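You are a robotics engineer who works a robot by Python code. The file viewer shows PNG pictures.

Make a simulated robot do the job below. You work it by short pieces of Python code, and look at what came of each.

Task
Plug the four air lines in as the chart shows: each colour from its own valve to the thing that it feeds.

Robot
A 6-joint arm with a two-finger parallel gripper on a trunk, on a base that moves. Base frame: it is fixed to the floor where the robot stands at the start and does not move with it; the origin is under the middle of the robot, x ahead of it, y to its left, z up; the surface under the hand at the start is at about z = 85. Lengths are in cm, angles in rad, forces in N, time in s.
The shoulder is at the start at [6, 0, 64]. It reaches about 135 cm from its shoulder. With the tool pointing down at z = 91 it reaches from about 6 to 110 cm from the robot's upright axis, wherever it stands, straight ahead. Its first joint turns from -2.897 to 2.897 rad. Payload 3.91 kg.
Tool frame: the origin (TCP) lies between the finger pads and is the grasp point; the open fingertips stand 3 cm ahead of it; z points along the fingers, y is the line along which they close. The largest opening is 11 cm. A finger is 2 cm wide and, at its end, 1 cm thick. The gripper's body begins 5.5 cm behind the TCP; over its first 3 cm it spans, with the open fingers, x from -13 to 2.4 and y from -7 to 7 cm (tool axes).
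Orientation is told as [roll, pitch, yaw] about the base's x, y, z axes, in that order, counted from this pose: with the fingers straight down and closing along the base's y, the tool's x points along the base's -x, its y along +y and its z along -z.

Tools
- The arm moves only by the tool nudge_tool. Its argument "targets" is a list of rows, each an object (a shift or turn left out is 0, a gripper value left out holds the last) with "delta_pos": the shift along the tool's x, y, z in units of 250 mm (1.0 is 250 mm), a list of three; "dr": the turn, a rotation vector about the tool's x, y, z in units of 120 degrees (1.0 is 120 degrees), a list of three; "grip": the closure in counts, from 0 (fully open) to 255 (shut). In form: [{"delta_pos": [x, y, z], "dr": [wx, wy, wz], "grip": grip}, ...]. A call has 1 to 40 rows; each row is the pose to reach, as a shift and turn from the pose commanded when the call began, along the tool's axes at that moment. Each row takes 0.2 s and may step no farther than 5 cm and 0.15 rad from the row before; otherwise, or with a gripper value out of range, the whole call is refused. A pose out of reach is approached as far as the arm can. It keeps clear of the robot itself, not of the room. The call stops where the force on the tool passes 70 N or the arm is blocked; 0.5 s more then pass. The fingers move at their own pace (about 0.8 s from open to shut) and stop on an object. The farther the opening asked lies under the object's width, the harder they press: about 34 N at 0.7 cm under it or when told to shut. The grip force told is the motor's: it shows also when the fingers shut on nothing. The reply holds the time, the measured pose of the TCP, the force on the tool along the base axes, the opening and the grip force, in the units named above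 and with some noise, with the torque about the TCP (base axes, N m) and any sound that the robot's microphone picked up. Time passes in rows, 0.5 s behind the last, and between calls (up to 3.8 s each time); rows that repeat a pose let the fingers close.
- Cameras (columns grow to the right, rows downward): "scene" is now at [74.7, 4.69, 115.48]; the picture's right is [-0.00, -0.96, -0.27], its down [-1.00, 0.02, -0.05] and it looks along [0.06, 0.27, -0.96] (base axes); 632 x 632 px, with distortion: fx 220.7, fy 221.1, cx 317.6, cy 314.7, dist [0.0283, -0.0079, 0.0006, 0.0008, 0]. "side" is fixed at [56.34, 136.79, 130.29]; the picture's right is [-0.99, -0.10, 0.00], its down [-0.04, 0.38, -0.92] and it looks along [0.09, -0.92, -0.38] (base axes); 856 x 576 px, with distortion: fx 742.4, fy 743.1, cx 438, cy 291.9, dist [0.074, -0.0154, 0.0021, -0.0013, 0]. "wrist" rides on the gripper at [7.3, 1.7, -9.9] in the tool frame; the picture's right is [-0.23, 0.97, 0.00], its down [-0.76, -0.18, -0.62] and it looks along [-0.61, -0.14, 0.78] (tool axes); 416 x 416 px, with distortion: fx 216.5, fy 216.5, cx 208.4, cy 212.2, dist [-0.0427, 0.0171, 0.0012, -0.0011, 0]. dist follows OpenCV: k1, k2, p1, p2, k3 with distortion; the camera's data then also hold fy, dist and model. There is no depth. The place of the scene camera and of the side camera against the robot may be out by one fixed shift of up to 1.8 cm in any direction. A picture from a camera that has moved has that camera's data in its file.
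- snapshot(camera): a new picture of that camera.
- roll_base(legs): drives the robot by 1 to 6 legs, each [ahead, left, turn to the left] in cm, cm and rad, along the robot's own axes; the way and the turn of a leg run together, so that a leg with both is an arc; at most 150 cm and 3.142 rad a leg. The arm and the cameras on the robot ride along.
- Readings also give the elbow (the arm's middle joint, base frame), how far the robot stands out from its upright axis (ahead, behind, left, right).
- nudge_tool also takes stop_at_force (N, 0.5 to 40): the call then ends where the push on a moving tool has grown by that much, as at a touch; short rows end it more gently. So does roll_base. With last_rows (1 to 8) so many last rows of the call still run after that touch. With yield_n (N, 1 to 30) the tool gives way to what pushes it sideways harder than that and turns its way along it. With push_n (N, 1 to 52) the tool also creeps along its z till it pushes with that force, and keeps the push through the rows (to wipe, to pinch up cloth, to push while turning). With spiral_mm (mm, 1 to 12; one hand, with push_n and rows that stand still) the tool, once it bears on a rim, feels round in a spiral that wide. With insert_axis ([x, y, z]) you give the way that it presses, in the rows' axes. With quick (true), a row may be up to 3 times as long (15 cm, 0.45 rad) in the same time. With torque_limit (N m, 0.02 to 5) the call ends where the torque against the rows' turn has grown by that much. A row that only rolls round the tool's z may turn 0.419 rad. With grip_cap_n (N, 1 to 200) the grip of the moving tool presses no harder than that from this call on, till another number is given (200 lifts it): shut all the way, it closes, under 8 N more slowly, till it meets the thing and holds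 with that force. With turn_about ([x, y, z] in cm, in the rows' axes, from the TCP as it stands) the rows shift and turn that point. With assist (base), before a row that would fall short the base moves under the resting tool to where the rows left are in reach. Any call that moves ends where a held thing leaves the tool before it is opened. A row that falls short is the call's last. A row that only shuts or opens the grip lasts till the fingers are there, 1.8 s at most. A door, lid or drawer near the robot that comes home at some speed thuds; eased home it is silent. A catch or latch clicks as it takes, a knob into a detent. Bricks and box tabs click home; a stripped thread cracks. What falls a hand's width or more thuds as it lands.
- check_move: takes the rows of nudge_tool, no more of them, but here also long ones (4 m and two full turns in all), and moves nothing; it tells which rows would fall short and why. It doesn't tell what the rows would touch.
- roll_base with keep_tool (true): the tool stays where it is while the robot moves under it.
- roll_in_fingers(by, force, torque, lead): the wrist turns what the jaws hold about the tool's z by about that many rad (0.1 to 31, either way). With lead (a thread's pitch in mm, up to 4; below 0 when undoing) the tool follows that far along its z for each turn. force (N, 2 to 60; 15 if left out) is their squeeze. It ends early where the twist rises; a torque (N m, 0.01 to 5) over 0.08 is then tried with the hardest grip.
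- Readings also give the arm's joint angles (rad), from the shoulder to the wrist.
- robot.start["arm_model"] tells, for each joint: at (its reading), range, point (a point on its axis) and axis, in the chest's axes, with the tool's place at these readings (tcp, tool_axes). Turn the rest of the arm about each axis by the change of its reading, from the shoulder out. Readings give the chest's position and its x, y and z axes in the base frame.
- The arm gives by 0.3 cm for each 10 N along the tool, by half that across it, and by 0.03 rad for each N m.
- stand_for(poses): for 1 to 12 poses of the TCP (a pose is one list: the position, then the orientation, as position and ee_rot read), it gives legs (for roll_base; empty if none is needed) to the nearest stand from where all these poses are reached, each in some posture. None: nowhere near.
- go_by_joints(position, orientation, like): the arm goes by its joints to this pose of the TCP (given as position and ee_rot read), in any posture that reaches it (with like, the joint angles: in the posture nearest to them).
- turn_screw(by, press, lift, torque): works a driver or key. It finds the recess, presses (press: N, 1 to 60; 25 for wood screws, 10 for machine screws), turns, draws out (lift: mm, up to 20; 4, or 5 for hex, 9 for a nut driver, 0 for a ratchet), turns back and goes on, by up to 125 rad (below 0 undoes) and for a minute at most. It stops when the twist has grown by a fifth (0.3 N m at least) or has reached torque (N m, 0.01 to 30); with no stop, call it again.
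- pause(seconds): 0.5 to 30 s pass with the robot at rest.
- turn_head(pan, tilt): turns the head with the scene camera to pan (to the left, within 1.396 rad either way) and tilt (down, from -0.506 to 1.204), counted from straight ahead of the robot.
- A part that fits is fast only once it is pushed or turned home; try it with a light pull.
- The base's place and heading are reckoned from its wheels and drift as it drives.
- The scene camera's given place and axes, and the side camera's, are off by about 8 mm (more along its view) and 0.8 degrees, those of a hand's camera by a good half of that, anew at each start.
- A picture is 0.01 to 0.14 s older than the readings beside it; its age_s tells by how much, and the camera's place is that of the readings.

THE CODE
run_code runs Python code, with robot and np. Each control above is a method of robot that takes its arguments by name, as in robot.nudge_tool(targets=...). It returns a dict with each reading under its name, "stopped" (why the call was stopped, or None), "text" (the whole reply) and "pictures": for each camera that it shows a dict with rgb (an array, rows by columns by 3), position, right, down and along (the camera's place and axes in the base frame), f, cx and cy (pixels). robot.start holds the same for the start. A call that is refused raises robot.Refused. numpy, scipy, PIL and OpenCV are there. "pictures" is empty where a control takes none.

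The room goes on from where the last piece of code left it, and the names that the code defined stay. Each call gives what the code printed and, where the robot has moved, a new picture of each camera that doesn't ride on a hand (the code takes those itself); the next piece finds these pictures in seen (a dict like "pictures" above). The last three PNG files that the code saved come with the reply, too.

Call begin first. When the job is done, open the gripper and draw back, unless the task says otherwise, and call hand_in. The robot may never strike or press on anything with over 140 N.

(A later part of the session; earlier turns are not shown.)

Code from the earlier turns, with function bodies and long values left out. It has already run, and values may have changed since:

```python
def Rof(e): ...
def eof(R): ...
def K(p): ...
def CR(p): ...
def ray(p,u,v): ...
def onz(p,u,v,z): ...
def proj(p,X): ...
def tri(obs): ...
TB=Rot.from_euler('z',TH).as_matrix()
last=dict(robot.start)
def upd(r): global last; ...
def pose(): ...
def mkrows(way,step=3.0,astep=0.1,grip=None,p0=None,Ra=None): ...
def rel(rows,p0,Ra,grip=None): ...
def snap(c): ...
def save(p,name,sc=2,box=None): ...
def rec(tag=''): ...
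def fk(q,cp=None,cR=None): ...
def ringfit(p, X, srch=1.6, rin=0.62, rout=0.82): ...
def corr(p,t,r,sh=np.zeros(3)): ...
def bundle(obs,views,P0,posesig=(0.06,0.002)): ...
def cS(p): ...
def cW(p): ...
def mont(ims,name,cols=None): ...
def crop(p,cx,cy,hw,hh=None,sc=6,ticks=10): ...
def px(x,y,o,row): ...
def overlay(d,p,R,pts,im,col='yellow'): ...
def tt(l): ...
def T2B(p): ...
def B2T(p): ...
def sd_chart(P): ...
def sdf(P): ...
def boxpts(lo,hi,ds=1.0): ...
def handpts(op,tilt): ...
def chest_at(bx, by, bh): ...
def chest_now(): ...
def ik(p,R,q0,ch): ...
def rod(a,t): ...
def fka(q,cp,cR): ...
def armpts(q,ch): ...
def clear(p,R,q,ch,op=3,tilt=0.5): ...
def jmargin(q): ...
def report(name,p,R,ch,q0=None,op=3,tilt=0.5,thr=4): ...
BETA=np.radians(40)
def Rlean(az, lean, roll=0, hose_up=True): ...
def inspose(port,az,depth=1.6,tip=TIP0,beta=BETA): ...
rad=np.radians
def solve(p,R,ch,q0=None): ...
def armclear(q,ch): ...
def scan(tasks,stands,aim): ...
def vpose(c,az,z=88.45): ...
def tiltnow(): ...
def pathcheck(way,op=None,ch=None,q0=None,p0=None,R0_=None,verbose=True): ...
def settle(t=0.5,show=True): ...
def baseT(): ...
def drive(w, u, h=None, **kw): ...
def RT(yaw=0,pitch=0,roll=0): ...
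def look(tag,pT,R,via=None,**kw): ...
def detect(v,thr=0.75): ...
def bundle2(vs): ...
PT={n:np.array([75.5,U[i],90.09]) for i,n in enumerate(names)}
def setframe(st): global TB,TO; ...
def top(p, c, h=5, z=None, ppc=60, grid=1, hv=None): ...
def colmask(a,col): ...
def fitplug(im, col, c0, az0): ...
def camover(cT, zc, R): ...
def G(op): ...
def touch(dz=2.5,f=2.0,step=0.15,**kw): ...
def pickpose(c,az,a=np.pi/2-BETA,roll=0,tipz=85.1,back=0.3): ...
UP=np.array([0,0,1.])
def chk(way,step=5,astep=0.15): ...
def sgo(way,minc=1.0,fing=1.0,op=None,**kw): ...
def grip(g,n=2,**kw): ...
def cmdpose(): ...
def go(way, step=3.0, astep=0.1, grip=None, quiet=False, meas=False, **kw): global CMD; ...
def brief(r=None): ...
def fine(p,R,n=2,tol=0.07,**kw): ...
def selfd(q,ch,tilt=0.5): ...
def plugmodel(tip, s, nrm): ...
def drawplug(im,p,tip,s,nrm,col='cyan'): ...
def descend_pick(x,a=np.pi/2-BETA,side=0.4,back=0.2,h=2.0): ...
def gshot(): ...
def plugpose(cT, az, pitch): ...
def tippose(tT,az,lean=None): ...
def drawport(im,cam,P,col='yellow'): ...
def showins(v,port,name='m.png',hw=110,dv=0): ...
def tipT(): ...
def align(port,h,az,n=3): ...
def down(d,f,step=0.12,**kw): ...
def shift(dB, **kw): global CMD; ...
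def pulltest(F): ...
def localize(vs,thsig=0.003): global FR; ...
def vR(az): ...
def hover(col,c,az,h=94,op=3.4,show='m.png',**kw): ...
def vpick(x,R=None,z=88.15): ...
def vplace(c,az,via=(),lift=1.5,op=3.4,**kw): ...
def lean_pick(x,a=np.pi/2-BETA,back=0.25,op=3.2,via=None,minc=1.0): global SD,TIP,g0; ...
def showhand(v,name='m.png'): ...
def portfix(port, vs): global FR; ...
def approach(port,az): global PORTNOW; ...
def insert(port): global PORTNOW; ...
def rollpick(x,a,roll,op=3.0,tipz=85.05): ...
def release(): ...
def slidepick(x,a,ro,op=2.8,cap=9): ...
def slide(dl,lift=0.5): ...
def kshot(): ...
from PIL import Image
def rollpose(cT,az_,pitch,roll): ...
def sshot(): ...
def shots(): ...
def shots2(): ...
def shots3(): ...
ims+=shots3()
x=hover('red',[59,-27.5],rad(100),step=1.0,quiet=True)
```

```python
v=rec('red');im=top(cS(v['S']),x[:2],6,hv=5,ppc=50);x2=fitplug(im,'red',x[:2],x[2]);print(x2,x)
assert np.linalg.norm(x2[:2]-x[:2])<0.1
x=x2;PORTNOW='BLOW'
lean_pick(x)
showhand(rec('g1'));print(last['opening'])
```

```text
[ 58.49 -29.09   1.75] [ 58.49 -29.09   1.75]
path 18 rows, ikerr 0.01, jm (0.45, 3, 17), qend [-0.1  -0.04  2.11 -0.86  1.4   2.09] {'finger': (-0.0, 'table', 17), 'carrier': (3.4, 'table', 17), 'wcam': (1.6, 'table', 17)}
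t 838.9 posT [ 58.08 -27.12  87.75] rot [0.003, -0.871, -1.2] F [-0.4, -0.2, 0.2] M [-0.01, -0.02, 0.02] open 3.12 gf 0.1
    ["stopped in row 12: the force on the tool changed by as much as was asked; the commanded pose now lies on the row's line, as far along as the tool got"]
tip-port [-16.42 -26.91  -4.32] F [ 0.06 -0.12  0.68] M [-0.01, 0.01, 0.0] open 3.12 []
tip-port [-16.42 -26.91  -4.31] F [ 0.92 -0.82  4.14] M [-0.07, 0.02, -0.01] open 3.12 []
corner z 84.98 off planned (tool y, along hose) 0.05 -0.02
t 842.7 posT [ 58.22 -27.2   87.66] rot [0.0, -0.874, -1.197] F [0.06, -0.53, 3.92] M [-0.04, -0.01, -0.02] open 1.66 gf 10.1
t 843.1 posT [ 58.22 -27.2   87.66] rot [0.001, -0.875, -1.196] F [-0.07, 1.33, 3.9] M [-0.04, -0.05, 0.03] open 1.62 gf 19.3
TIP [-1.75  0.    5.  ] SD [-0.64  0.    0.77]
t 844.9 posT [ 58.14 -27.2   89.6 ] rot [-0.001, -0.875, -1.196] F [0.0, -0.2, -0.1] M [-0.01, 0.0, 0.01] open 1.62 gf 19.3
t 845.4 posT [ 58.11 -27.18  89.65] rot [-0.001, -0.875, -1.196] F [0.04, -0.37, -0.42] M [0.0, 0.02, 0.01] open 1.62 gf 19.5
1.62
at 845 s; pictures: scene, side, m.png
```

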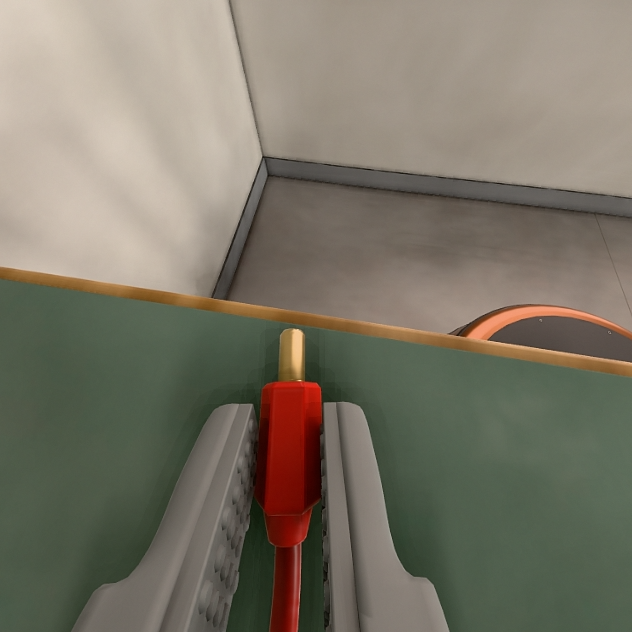

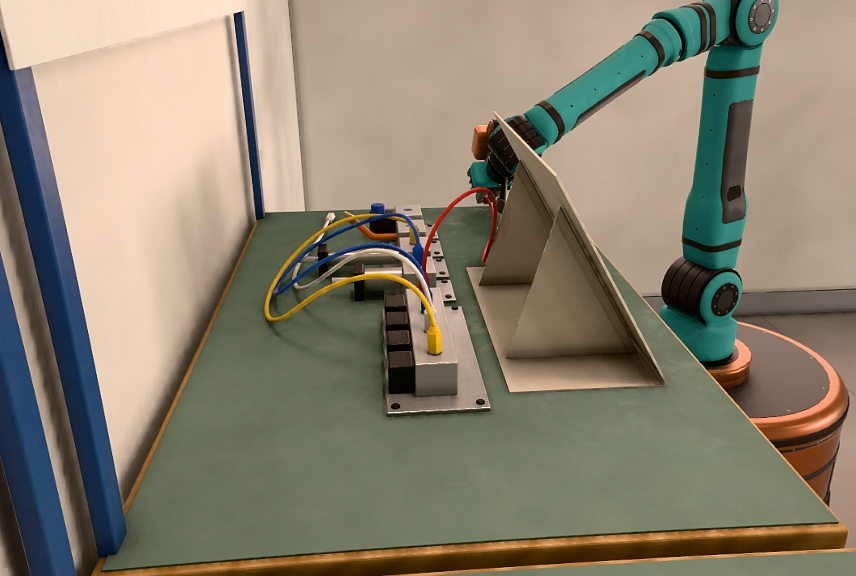

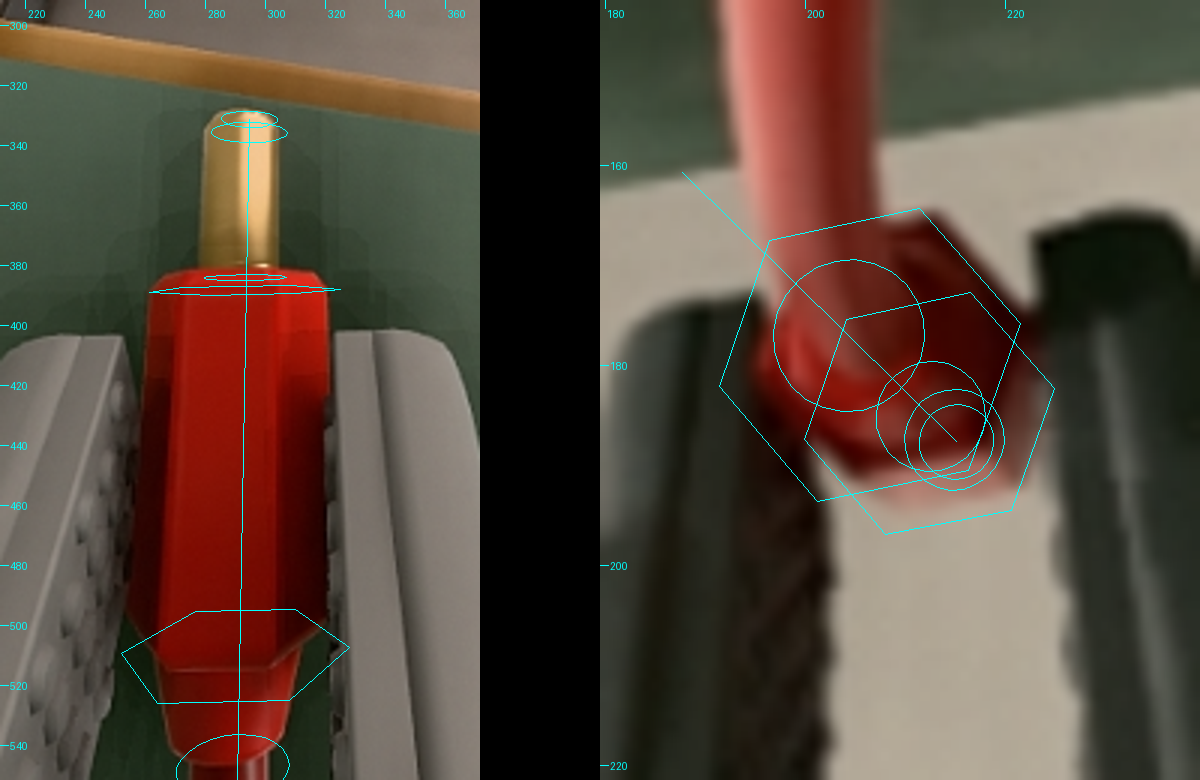

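```python
TIP=np.array([-1.72,0.05,5.0]);SD=np.array([-np.sin(BETA),0,np.cos(BETA)])
az=rad(-120)
W=[plugpose([58,-27,92],rad(-80),rad(-42)),plugpose([60,-22,97],rad(-90),rad(-10)),plugpose([65,-15,102],rad(-105),rad(22)),tippose([72,-7,100],az),tippose([75.5,-5.1,97],az)]
pathcheck(W+[tippose(PT['BLOW']+[0,0,-1.7],az)])
ims=[]
for wp in ([W[0],W[1]],[W[2]],[W[3]]):
    r=sgo(wp,step=1.0,astep=0.05,quiet=True,stop_at_force=6);settle(show=False);ims+=shots3();print(last['opening'],last['mean force'])
    if r['stopped']:break
mont(ims,'m.png',cols=3)
```

```text
path 42 rows, ikerr 0.02, jm (0.5, 3, 0), qend [0.07 0.08 1.82 0.68 0.85 1.95] {'finger': (0.1, 'bBLOW', 41), 'head': (0.7, 'bMARKER', 41)}
path 14 rows, ikerr 0.00, jm (0.5, 3, 0), qend [ 0.04 -0.08  1.8  -0.17  1.47  1.84] {'finger': (3.0, 'table', 0)}
1.62 [-0.4, -0.12, -0.39]
path 11 rows, ikerr 0.00, jm (0.55, 5, 0), qend [ 0.15 -0.05  1.71  0.36  1.34  1.92] {}
1.62 [0.33, -0.27, -0.04]
path 7 rows, ikerr 0.00, jm (0.7, 5, 0), qend [ 0.09 -0.01  1.71  0.6   1.02  2.08] {}
1.62 [0.12, 0.09, -0.09]
at 861 s; pictures: scene, side, m.png
```

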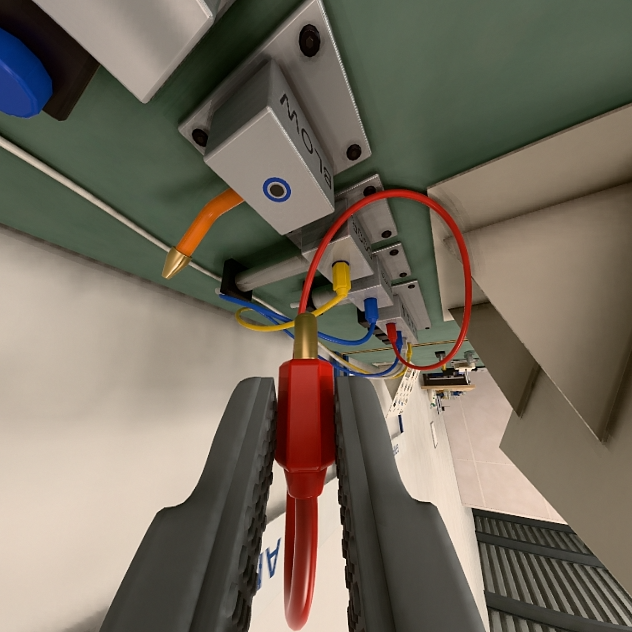

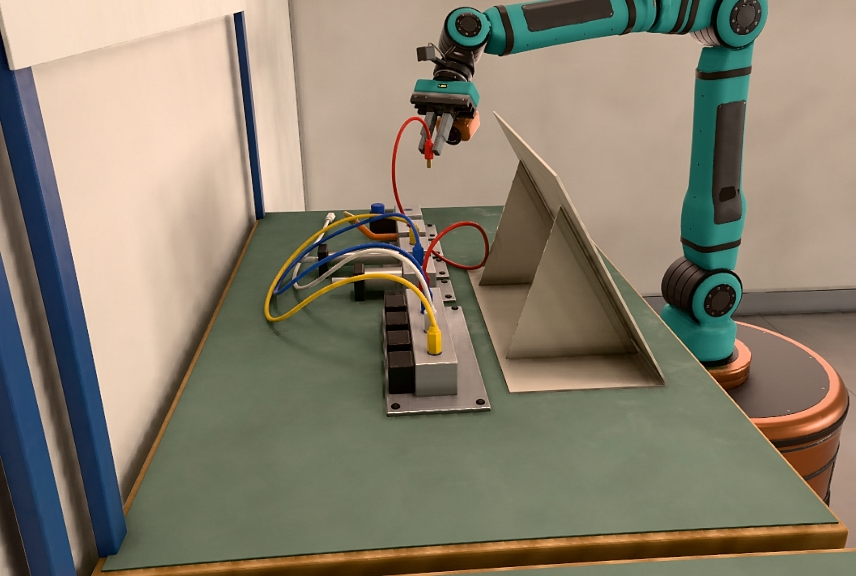

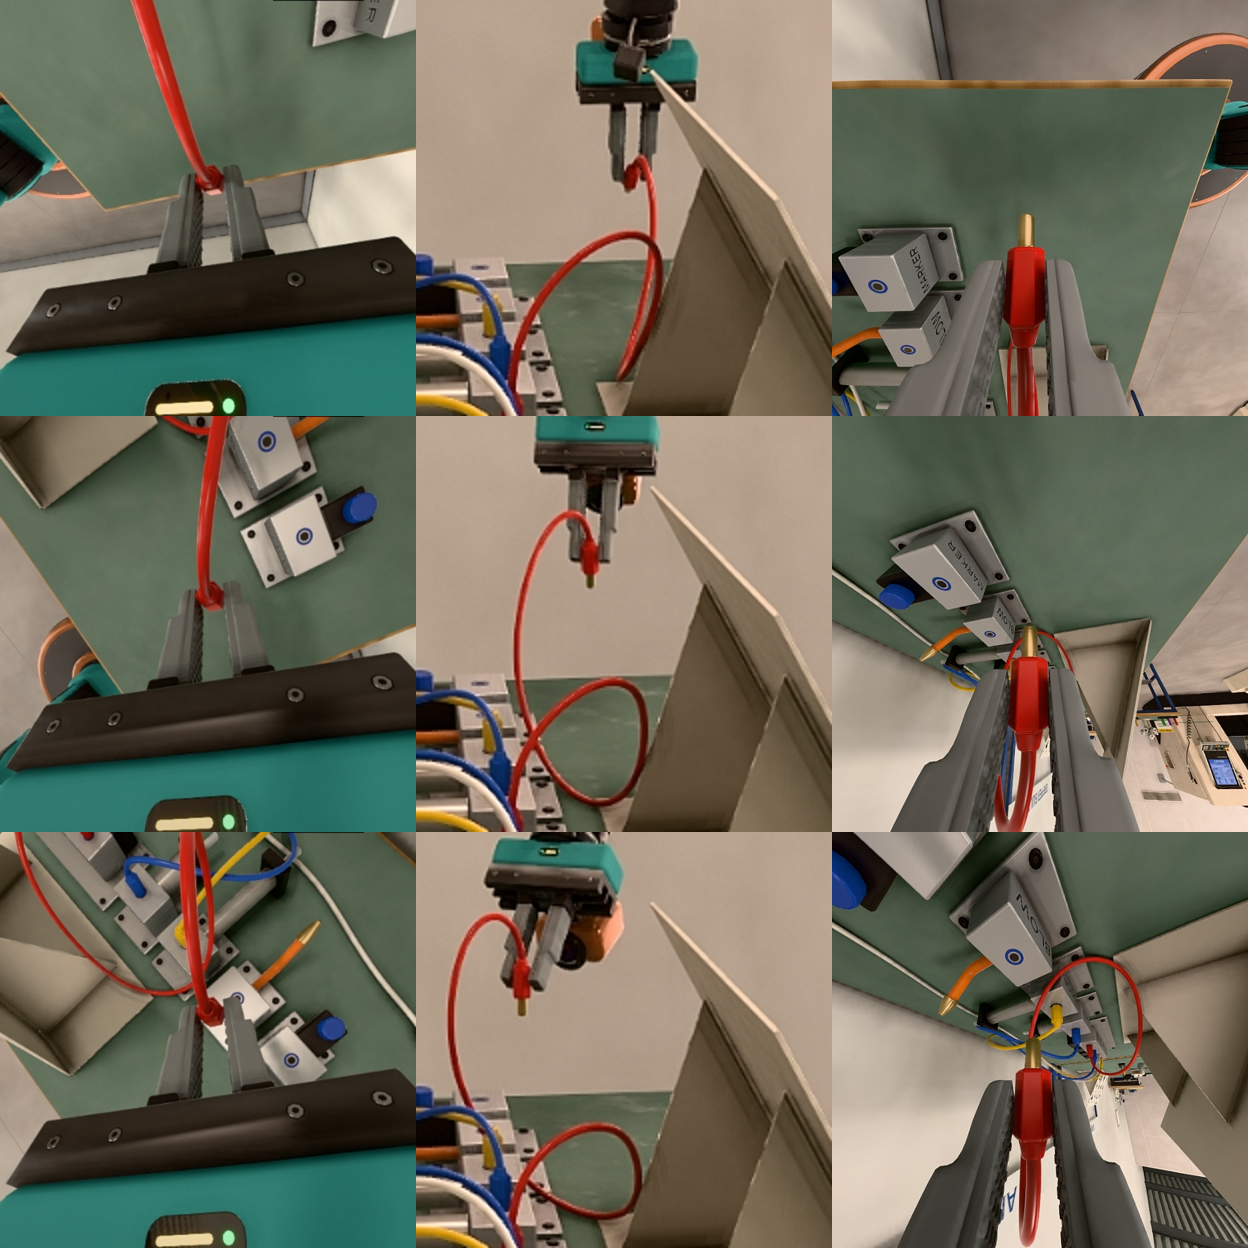

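```python
for a_ in(-120,-128,-135):
    print(a_);w_=[tippose([75.5,-5.1,97],rad(a_)),tippose(PT['BLOW']+[0,0,-1.7],rad(a_))];pathcheck(w_);print(chk(w_)[:120])
```

```text
-120
path 10 rows, ikerr 0.02, jm (0.74, 3, 9), qend [0.07 0.08 1.82 0.68 0.85 1.95] {'finger': (0.1, 'bBLOW', 9), 'head': (0.7, 'bMARKER', 9)}
every row is in reach
-128
path 10 rows, ikerr 0.00, jm (0.72, 3, 9), qend [0.05 0.06 1.85 0.62 0.75 2.12] {'finger': (0.1, 'bBLOW', 9), 'head': (1.2, 'bMARKER', 9)}
every row is in reach
-135
path 11 rows, ikerr 0.00, jm (0.6, 6, 4), qend [0.02 0.04 1.87 0.54 0.67 2.3 ] {'finger': (0.1, 'bBLOW', 10), 'head': (2.5, 'bMARKER', 10)}
every row is in reach
at 861 s; pictures: scene, side
```

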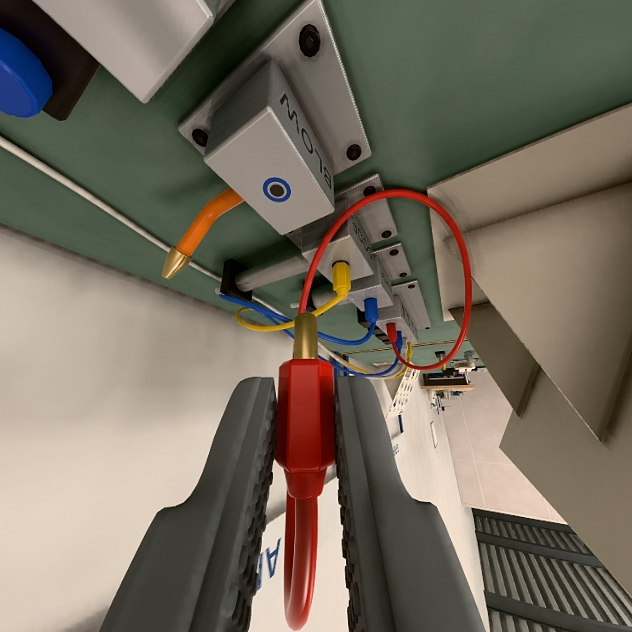

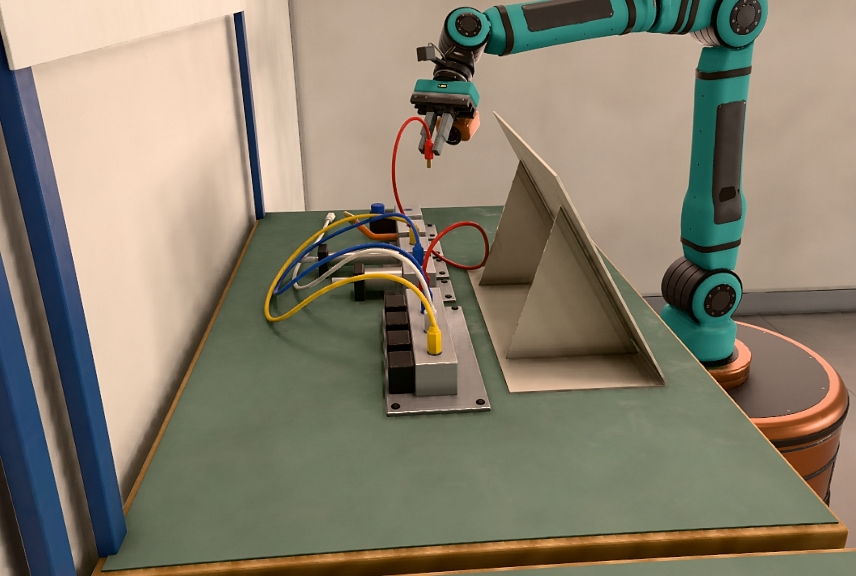

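```python
az=rad(-133)
sgo([tippose([75.5,-5.1,97],az)],step=0.8,astep=0.05,quiet=True,stop_at_force=6);settle(show=False)
approach('BLOW',az)
```

```text
path 4 rows, ikerr 0.00, jm (0.65, 6, 3), qend [0.03 0.02 1.73 0.48 0.83 2.36] {}
path 2 rows, ikerr 0.01, jm (0.66, 6, 0), qend [0.03 0.02 1.76 0.5  0.8  2.33] {}
path 2 rows, ikerr 0.01, jm (0.68, 6, 0), qend [0.03 0.03 1.8  0.51 0.77 2.31] {}
ring 0.93 [-0.01  0.02  0.  ]
ring 0.93 [-0.02  0.01  0.  ]
tip - port [-0.04  0.08  0.47] axis [-0.  0. -1.]
at 870 s; pictures: scene, side, m.png
```

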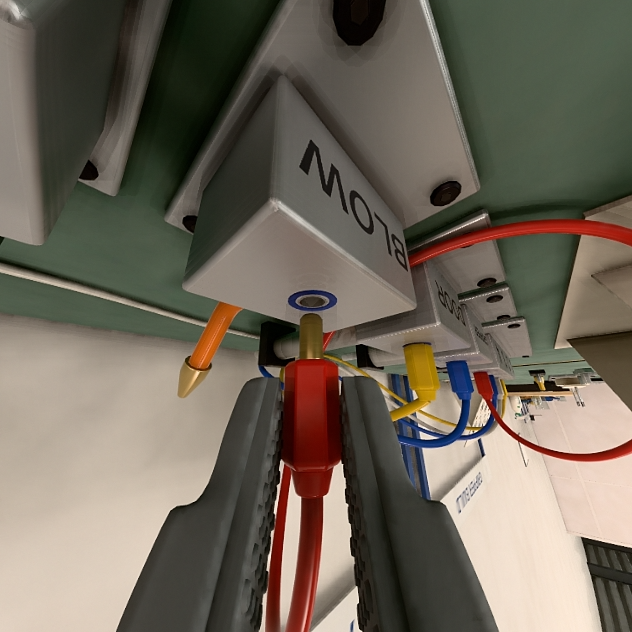

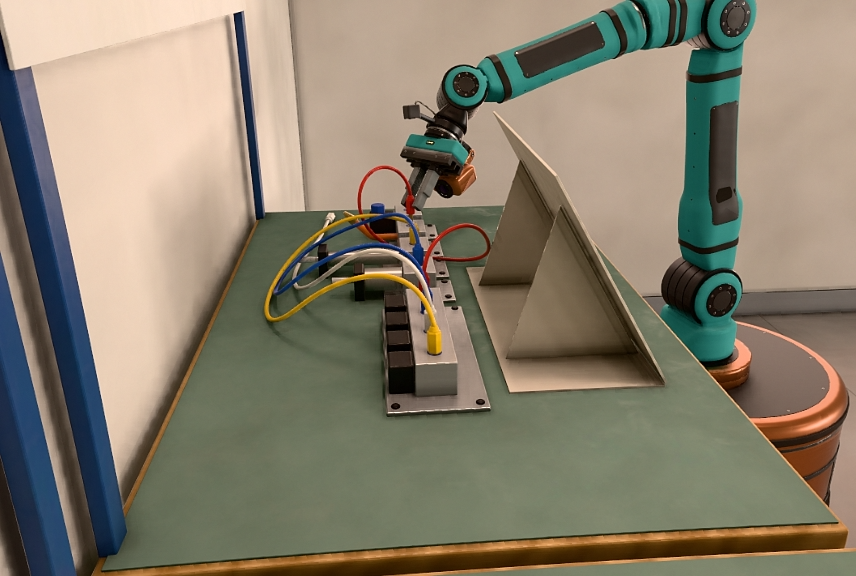

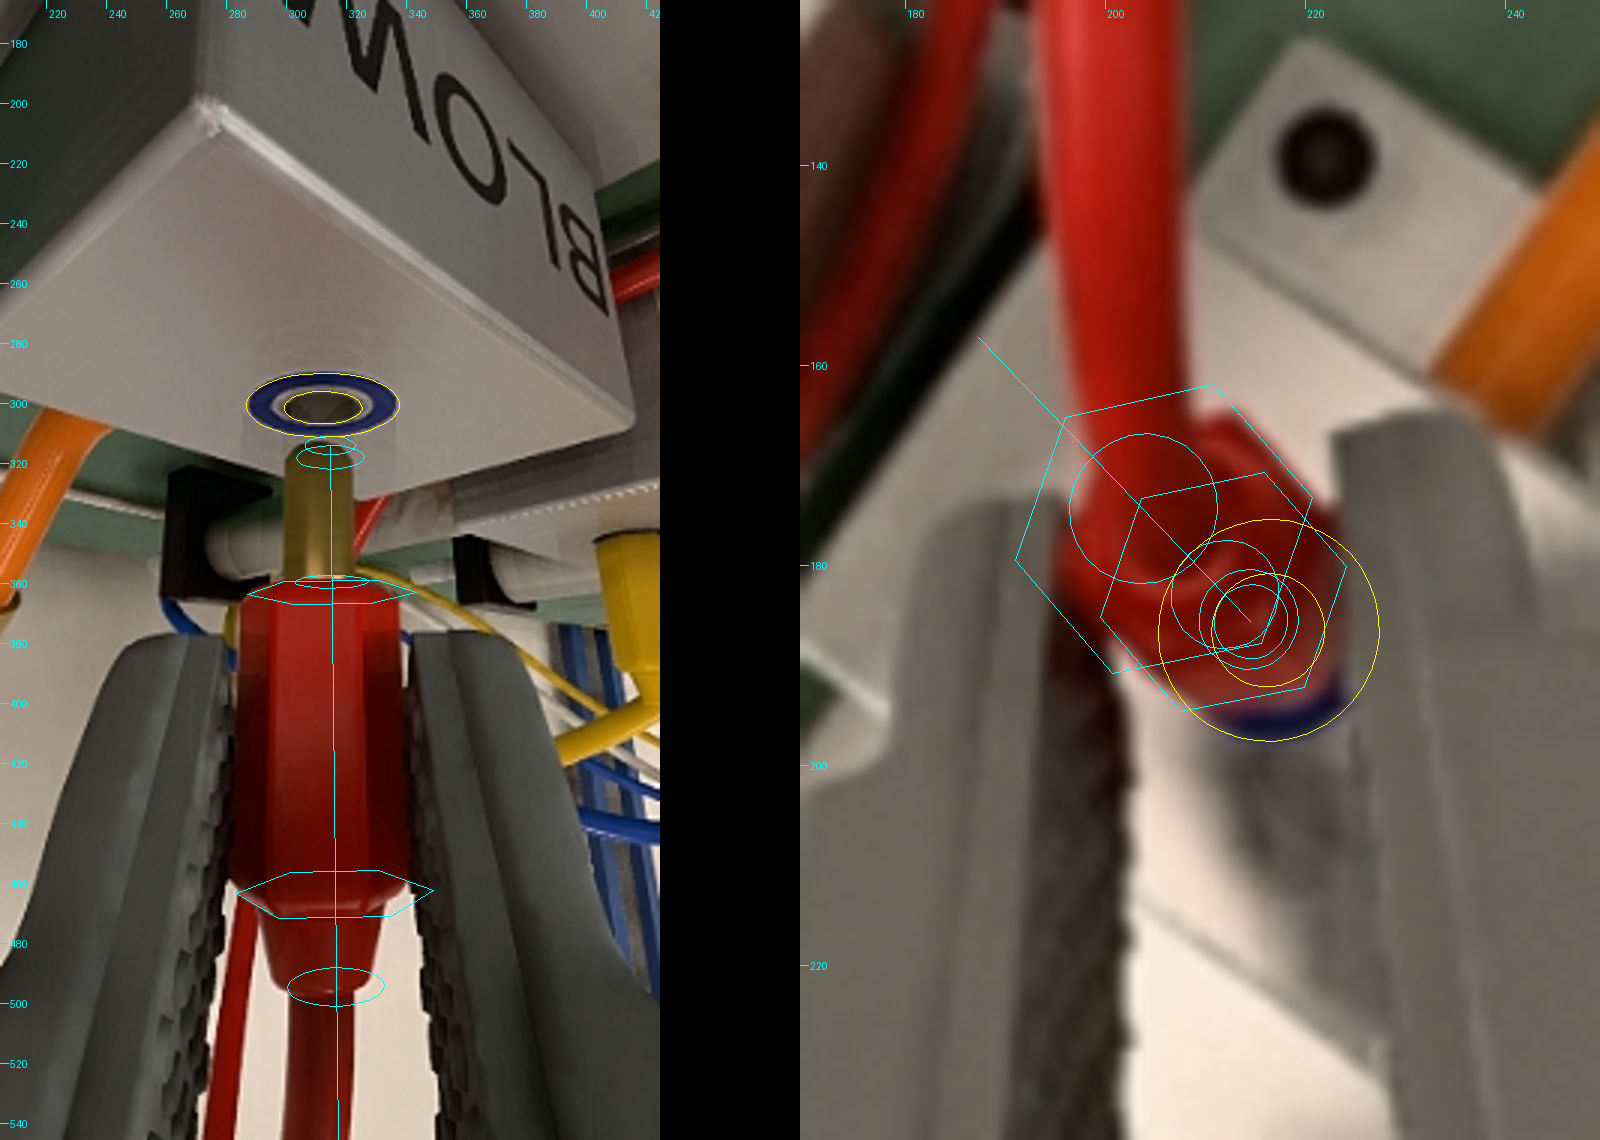

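```python
ok,F=insert('BLOW');print('snap',ok)
if ok: print('holds',pulltest(F))
v=rec('Bin');showins(v,'BLOW')
```

```text
tip-port [ 0.19 -0.04  0.22] F [-0.05 -0.02 -0.49] M [-0.01, 0.0, -0.01] open 1.62 []
tip-port [ 0.1  -0.18  0.03] F [-0.02 -0.04 -0.21] M [0.06, 0.0, 0.01] open 1.62 []
tip-port [ 0.   -0.13 -0.2 ] F [ 0.14 -0.09 -0.26] M [0.0, -0.01, -0.01] open 1.62 []
tip-port [ 0.03 -0.01 -0.38] F [-0.83  1.82  0.99] M [0.1, 0.06, 0.06] open 1.62 []
tip-port [ 0.1  -0.07 -0.37] F [-1.65  1.54  2.81] M [0.11, 0.03, 0.02] open 1.62 []
tip-port [-0.02  0.09 -0.78] F [-1.19  1.94  4.1 ] M [0.14, 0.03, 0.06] open 1.62 []
tip-port [ 0.09  0.08 -0.74] F [-0.82  2.19  3.18] M [0.14, 0.06, 0.05] open 1.62 []
tip-port [-0.09 -0.01 -1.04] F [ 0.36 -0.73  6.58] M [0.04, -0.07, -0.04] open 1.62 []
tip-port [ 0.07 -0.01 -1.04] F [ 0.45 -1.11 10.1 ] M [0.16, -0.13, -0.02] open 1.62 []
tip-port [ 0.06 -0.09 -1.18] F [ 0.53 -0.48 12.02] M [0.15, -0.15, -0.02] open 1.62 []
tip-port [ 0.09 -0.03 -1.52] F [-0.28 -0.19  9.81] M [0.18, -0.09, 0.0] open 1.62 ['heard: snap']
tip-port [ 0.08 -0.03 -1.52] F [-0.07 -0.57  9.61] M [0.13, -0.12, 0.01] open 1.62 []
snap True
tip-port [ 0.09 -0.03 -1.52] F [1.6  0.5  4.62] M [0.09, -0.1, -0.02] open 1.62 []
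tip-port [ 0.1  -0.02 -1.51] F [2.06 0.49 2.16] M [0.1, -0.06, -0.02] open 1.62 []
tip-port [ 0.08 -0.01 -1.51] F [ 2.3  -0.02 -1.34] M [0.0, -0.08, -0.02] open 1.62 []
tip-port [ 0.08 -0.03 -1.52] F [ 1.77 -1.44 -5.  ] M [-0.16, -0.01, -0.03] open 1.62 []
tip-port [ 0.06  0.06 -1.54] F [ 1.13 -1.43 -8.91] M [-0.21, 0.08, -0.03] open 1.62 []
tip-port [ 0.07  0.05 -1.54] F [ 1.08 -1.46 -1.36] M [-0.06, -0.1, -0.05] open 1.62 []
holds True
at 892 s; pictures: scene, side, m.png
```

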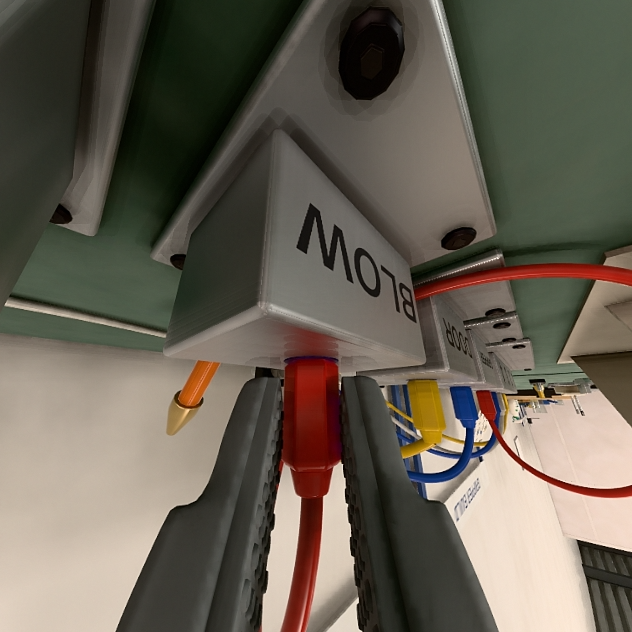

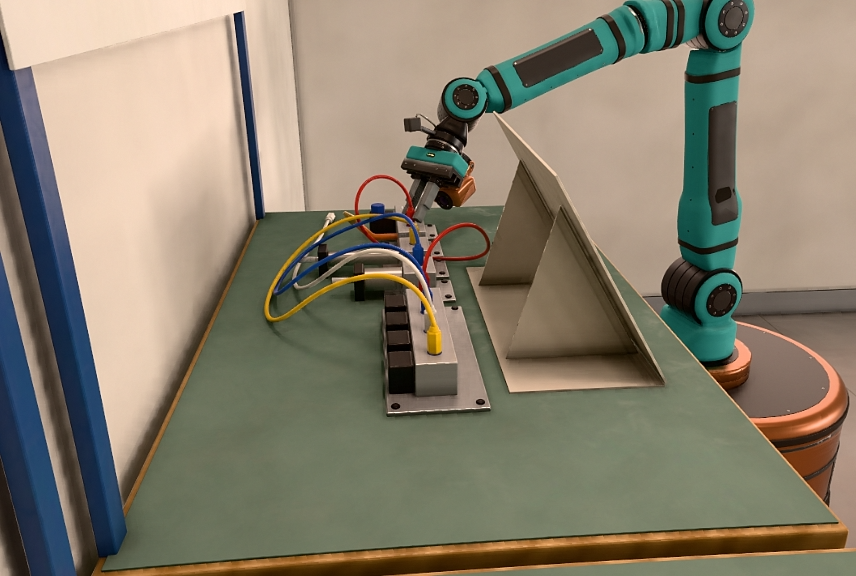

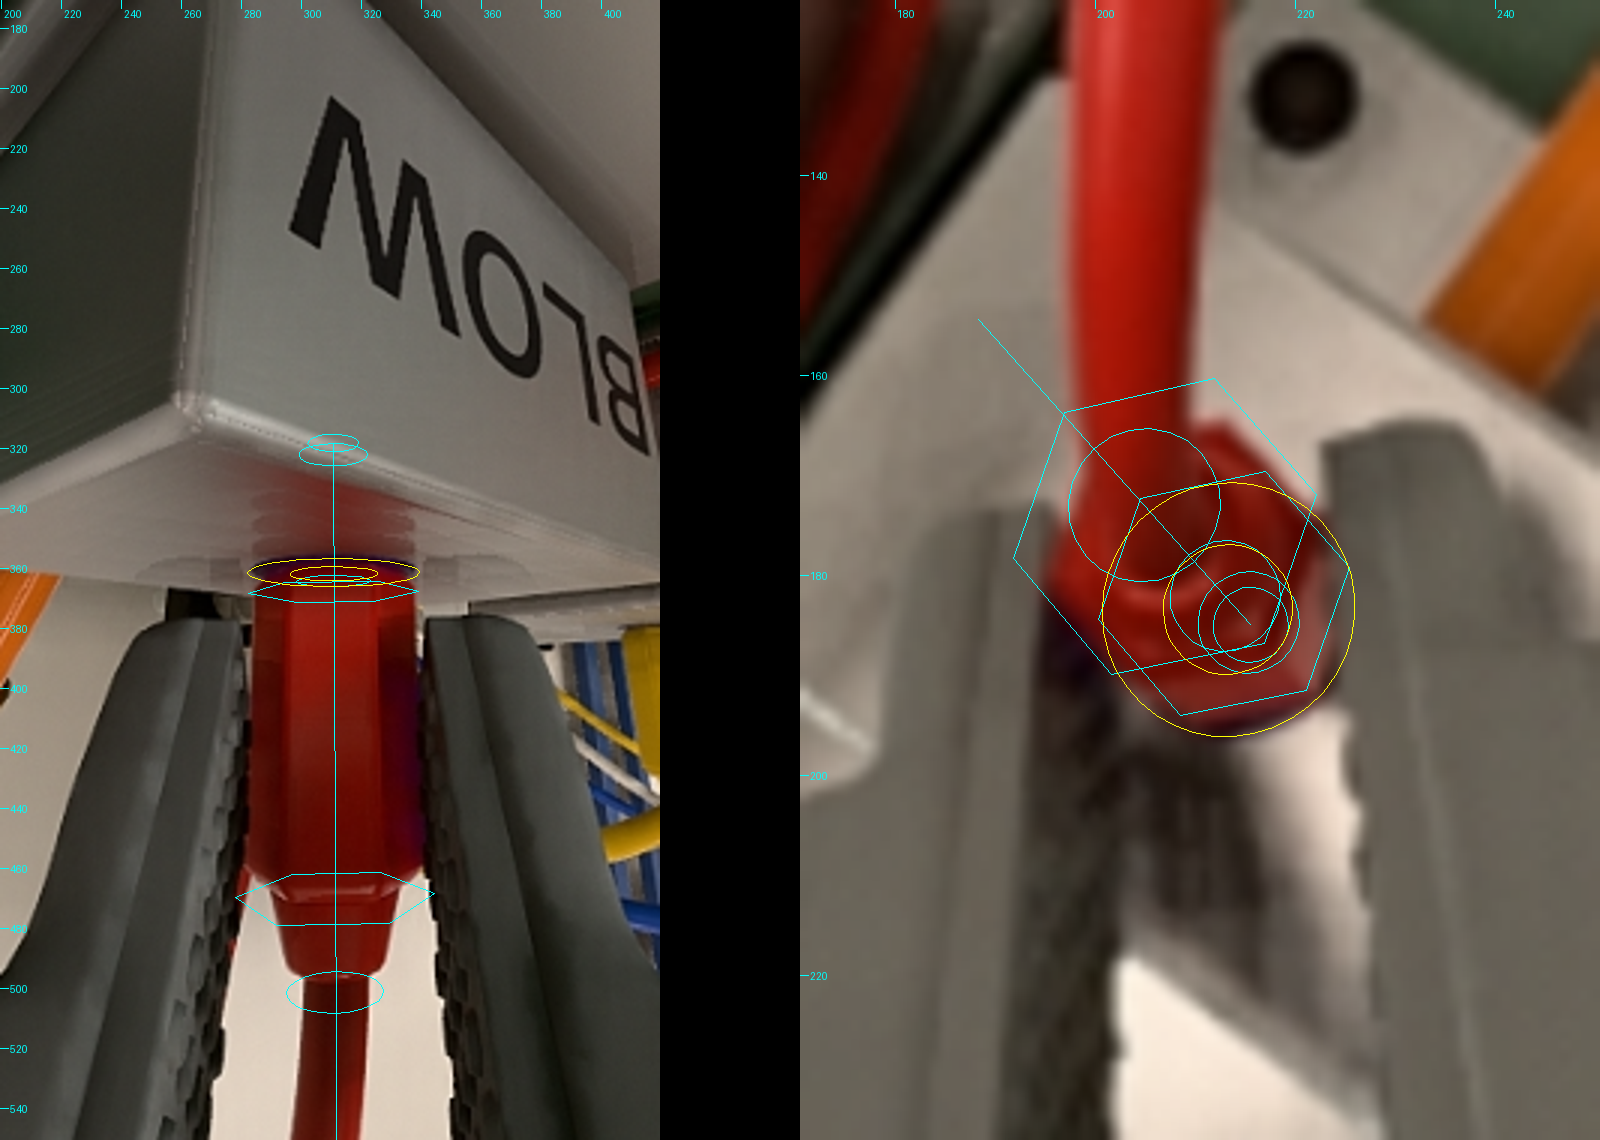

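```python
release()
p,R=pose()
sgo([(p+7*UP+TB@[-1,-4,0],R),(T2B([76,-21,108]),vR(rad(75))),(T2B([89,-21,104]),vR(rad(90)))],step=1.8,quiet=True);settle(show=False)
v=rec('preW')
a=top(cS(v['S']),[90,-12],20,hv=14,ppc=24,grid=2)
mont([a,Image.fromarray(v['W']['rgb']).resize((672,672))],'m.png')
```

```text
t 893.2 posT [74.28 -6.35 93.4 ] rot [0.008, 0.695, -2.113] F [0.48, -0.14, 0.35] M [0.04, 0.0, -0.01] open 3.42 gf 0.1
path 6 rows, ikerr 0.01, jm (0.71, 3, 0), qend [ 0.07 -0.04  1.84  0.52  0.81  2.27] {'finger': (1.3, 'bBLOW', 0), 'head': (3.1, 'bMARKER', 0)}
t 896.0 posT [71.11 -9.81 99.72] rot [0.007, 0.697, -2.115] F [0.7, -0.8, 0.0] M [-0.03, 0.0, -0.01] open 3.42 gf 0.1
path 31 rows, ikerr 0.02, jm (0.37, 5, 29), qend [ 0.16  0.43  1.08 -0.    1.64  1.7 ] {}
at 901 s; pictures: scene, side, m.png
```

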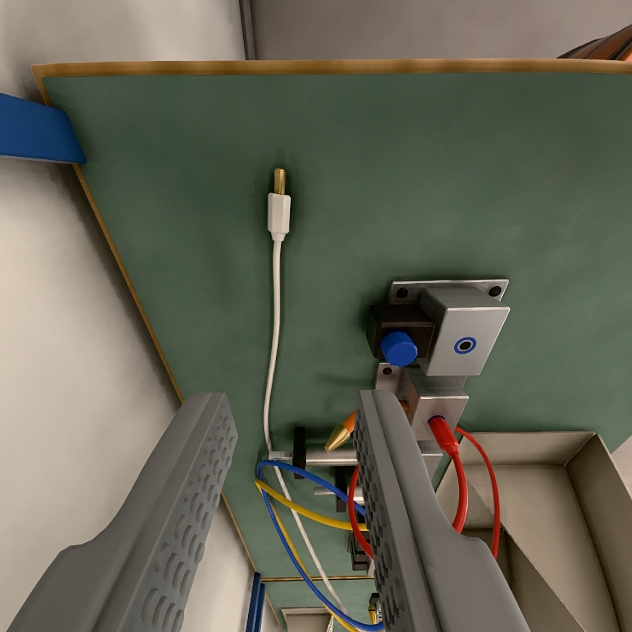

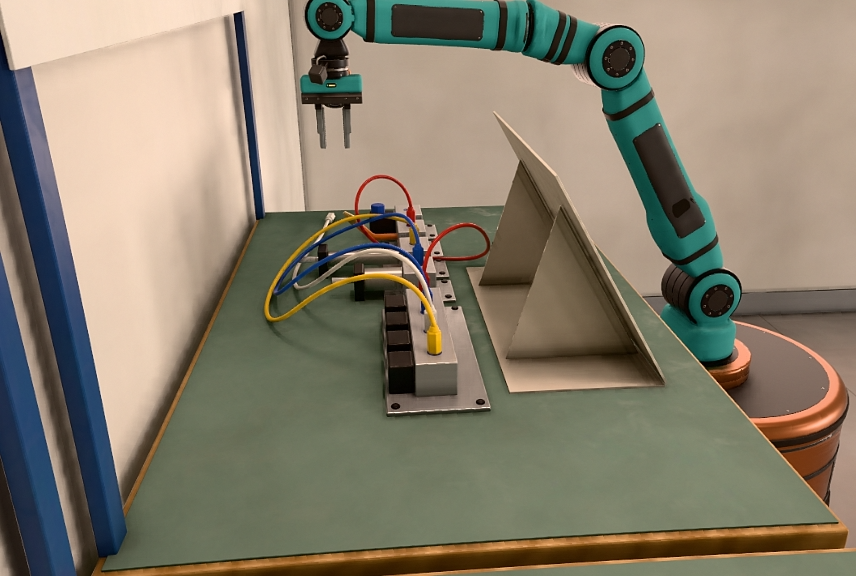

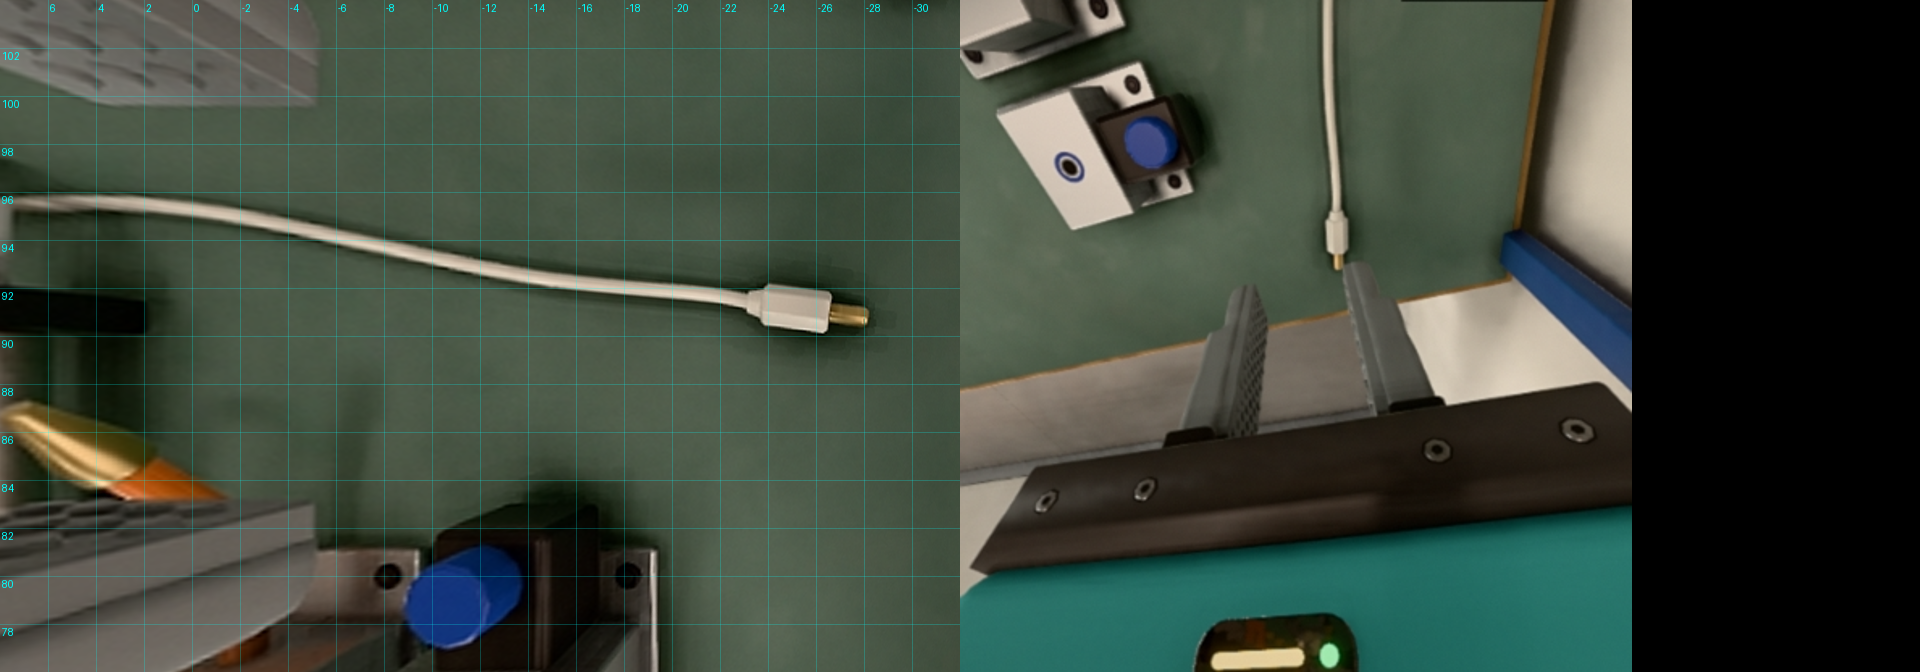

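```python
x=hover('white',[91.2,-25.1],rad(82),step=1.5,quiet=True,show='h.png')
assert np.linalg.norm(x[:2]-[91.2,-25.1])<0.8 and abs(np.degrees(x[2])-82)<8
PORTNOW='MARKER'
pp,Rp=pickpose(x[:2],x[2],tipz=84.95,back=0.25);pathcheck([(pp+2.2*UP,Rp),(pp,Rp)],op=3.2)
```

```text
path 8 rows, ikerr 0.02, jm (0.39, 5, 0), qend [ 0.19  0.45  1.22 -0.    1.47  1.81] {}
white [ 91.16 -25.11] az deg 81.7561493676687
path 17 rows, ikerr 0.01, jm (0.29, 5, 14), qend [ 0.02  0.57  1.27 -0.79  1.69  2.05] {'finger': (-0.0, 'table', 16), 'carrier': (3.4, 'table', 16), 'body': (2.8, 'marker', 16), 'wcam': (1.6, 'table', 16), 'wrist': (3.2, 'nozzle', 16)}
at 904 s; pictures: scene, side, h.png
```

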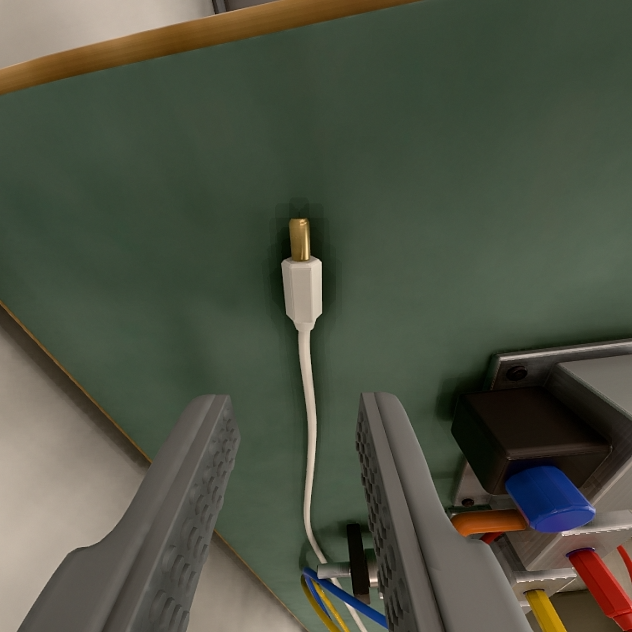

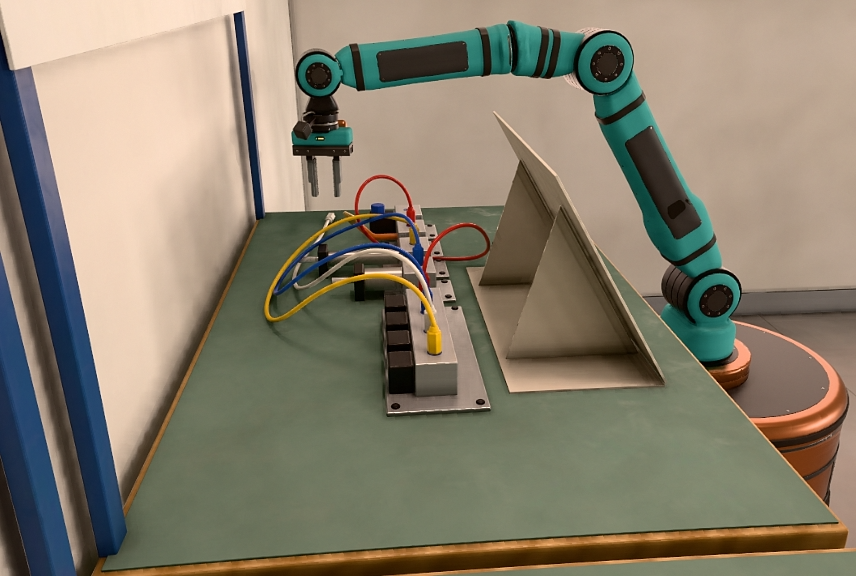

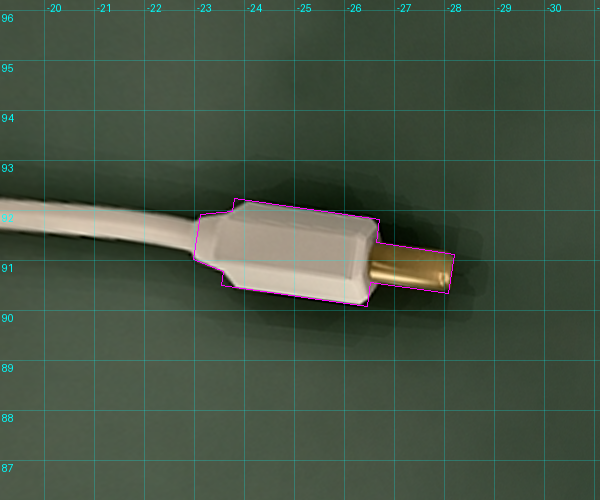

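```python
lean_pick(x)
showhand(rec('g1'));print(last['opening'])
```

```text
path 18 rows, ikerr 0.01, jm (0.29, 5, 15), qend [ 0.02  0.57  1.27 -0.79  1.69  2.05] {'finger': (-0.0, 'table', 17), 'carrier': (3.4, 'table', 17), 'body': (2.8, 'marker', 17), 'wcam': (1.6, 'table', 17), 'wrist': (3.2, 'nozzle', 17)}
t 912.3 posT [ 91.58 -23.38  87.67] rot [0.0, -0.879, -1.514] F [0.2, -0.8, 1.5] M [-0.06, -0.04, -0.02] open 3.14 gf 0.0
    ["stopped in row 12: the force on the tool changed by as much as was asked; the commanded pose now lies on the row's line, as far along as the tool got"]
tip-port [ 15.42 -13.17  -4.29] F [ 0.42 -1.15  2.17] M [-0.07, -0.03, -0.04] open 3.14 []
corner z 84.99 off planned (tool y, along hose) 0.17 -0.13
t 915.1 posT [ 91.58 -23.21  87.73] rot [-0.001, -0.881, -1.513] F [0.68, -0.51, 2.03] M [-0.12, 0.05, -0.05] open 1.63 gf 10.5
t 915.6 posT [ 91.59 -23.23  87.74] rot [-0.002, -0.873, -1.514] F [-0.2, -0.13, 1.92] M [0.01, -0.04, 0.01] open 1.61 gf 20.3
TIP [-1.71  0.    5.06] SD [-0.64  0.    0.77]
t 917.3 posT [ 91.38 -23.25  89.59] rot [-0.004, -0.873, -1.515] F [-0.2, -0.5, 0.1] M [0.01, -0.01, 0.0] open 1.61 gf 19.6
t 917.9 posT [ 91.39 -23.25  89.59] rot [-0.004, -0.873, -1.515] F [-0.02, 0.13, 0.06] M [0.03, 0.0, -0.02] open 1.61 gf 20.6
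1.61
at 918 s; pictures: scene, side, m.png
```

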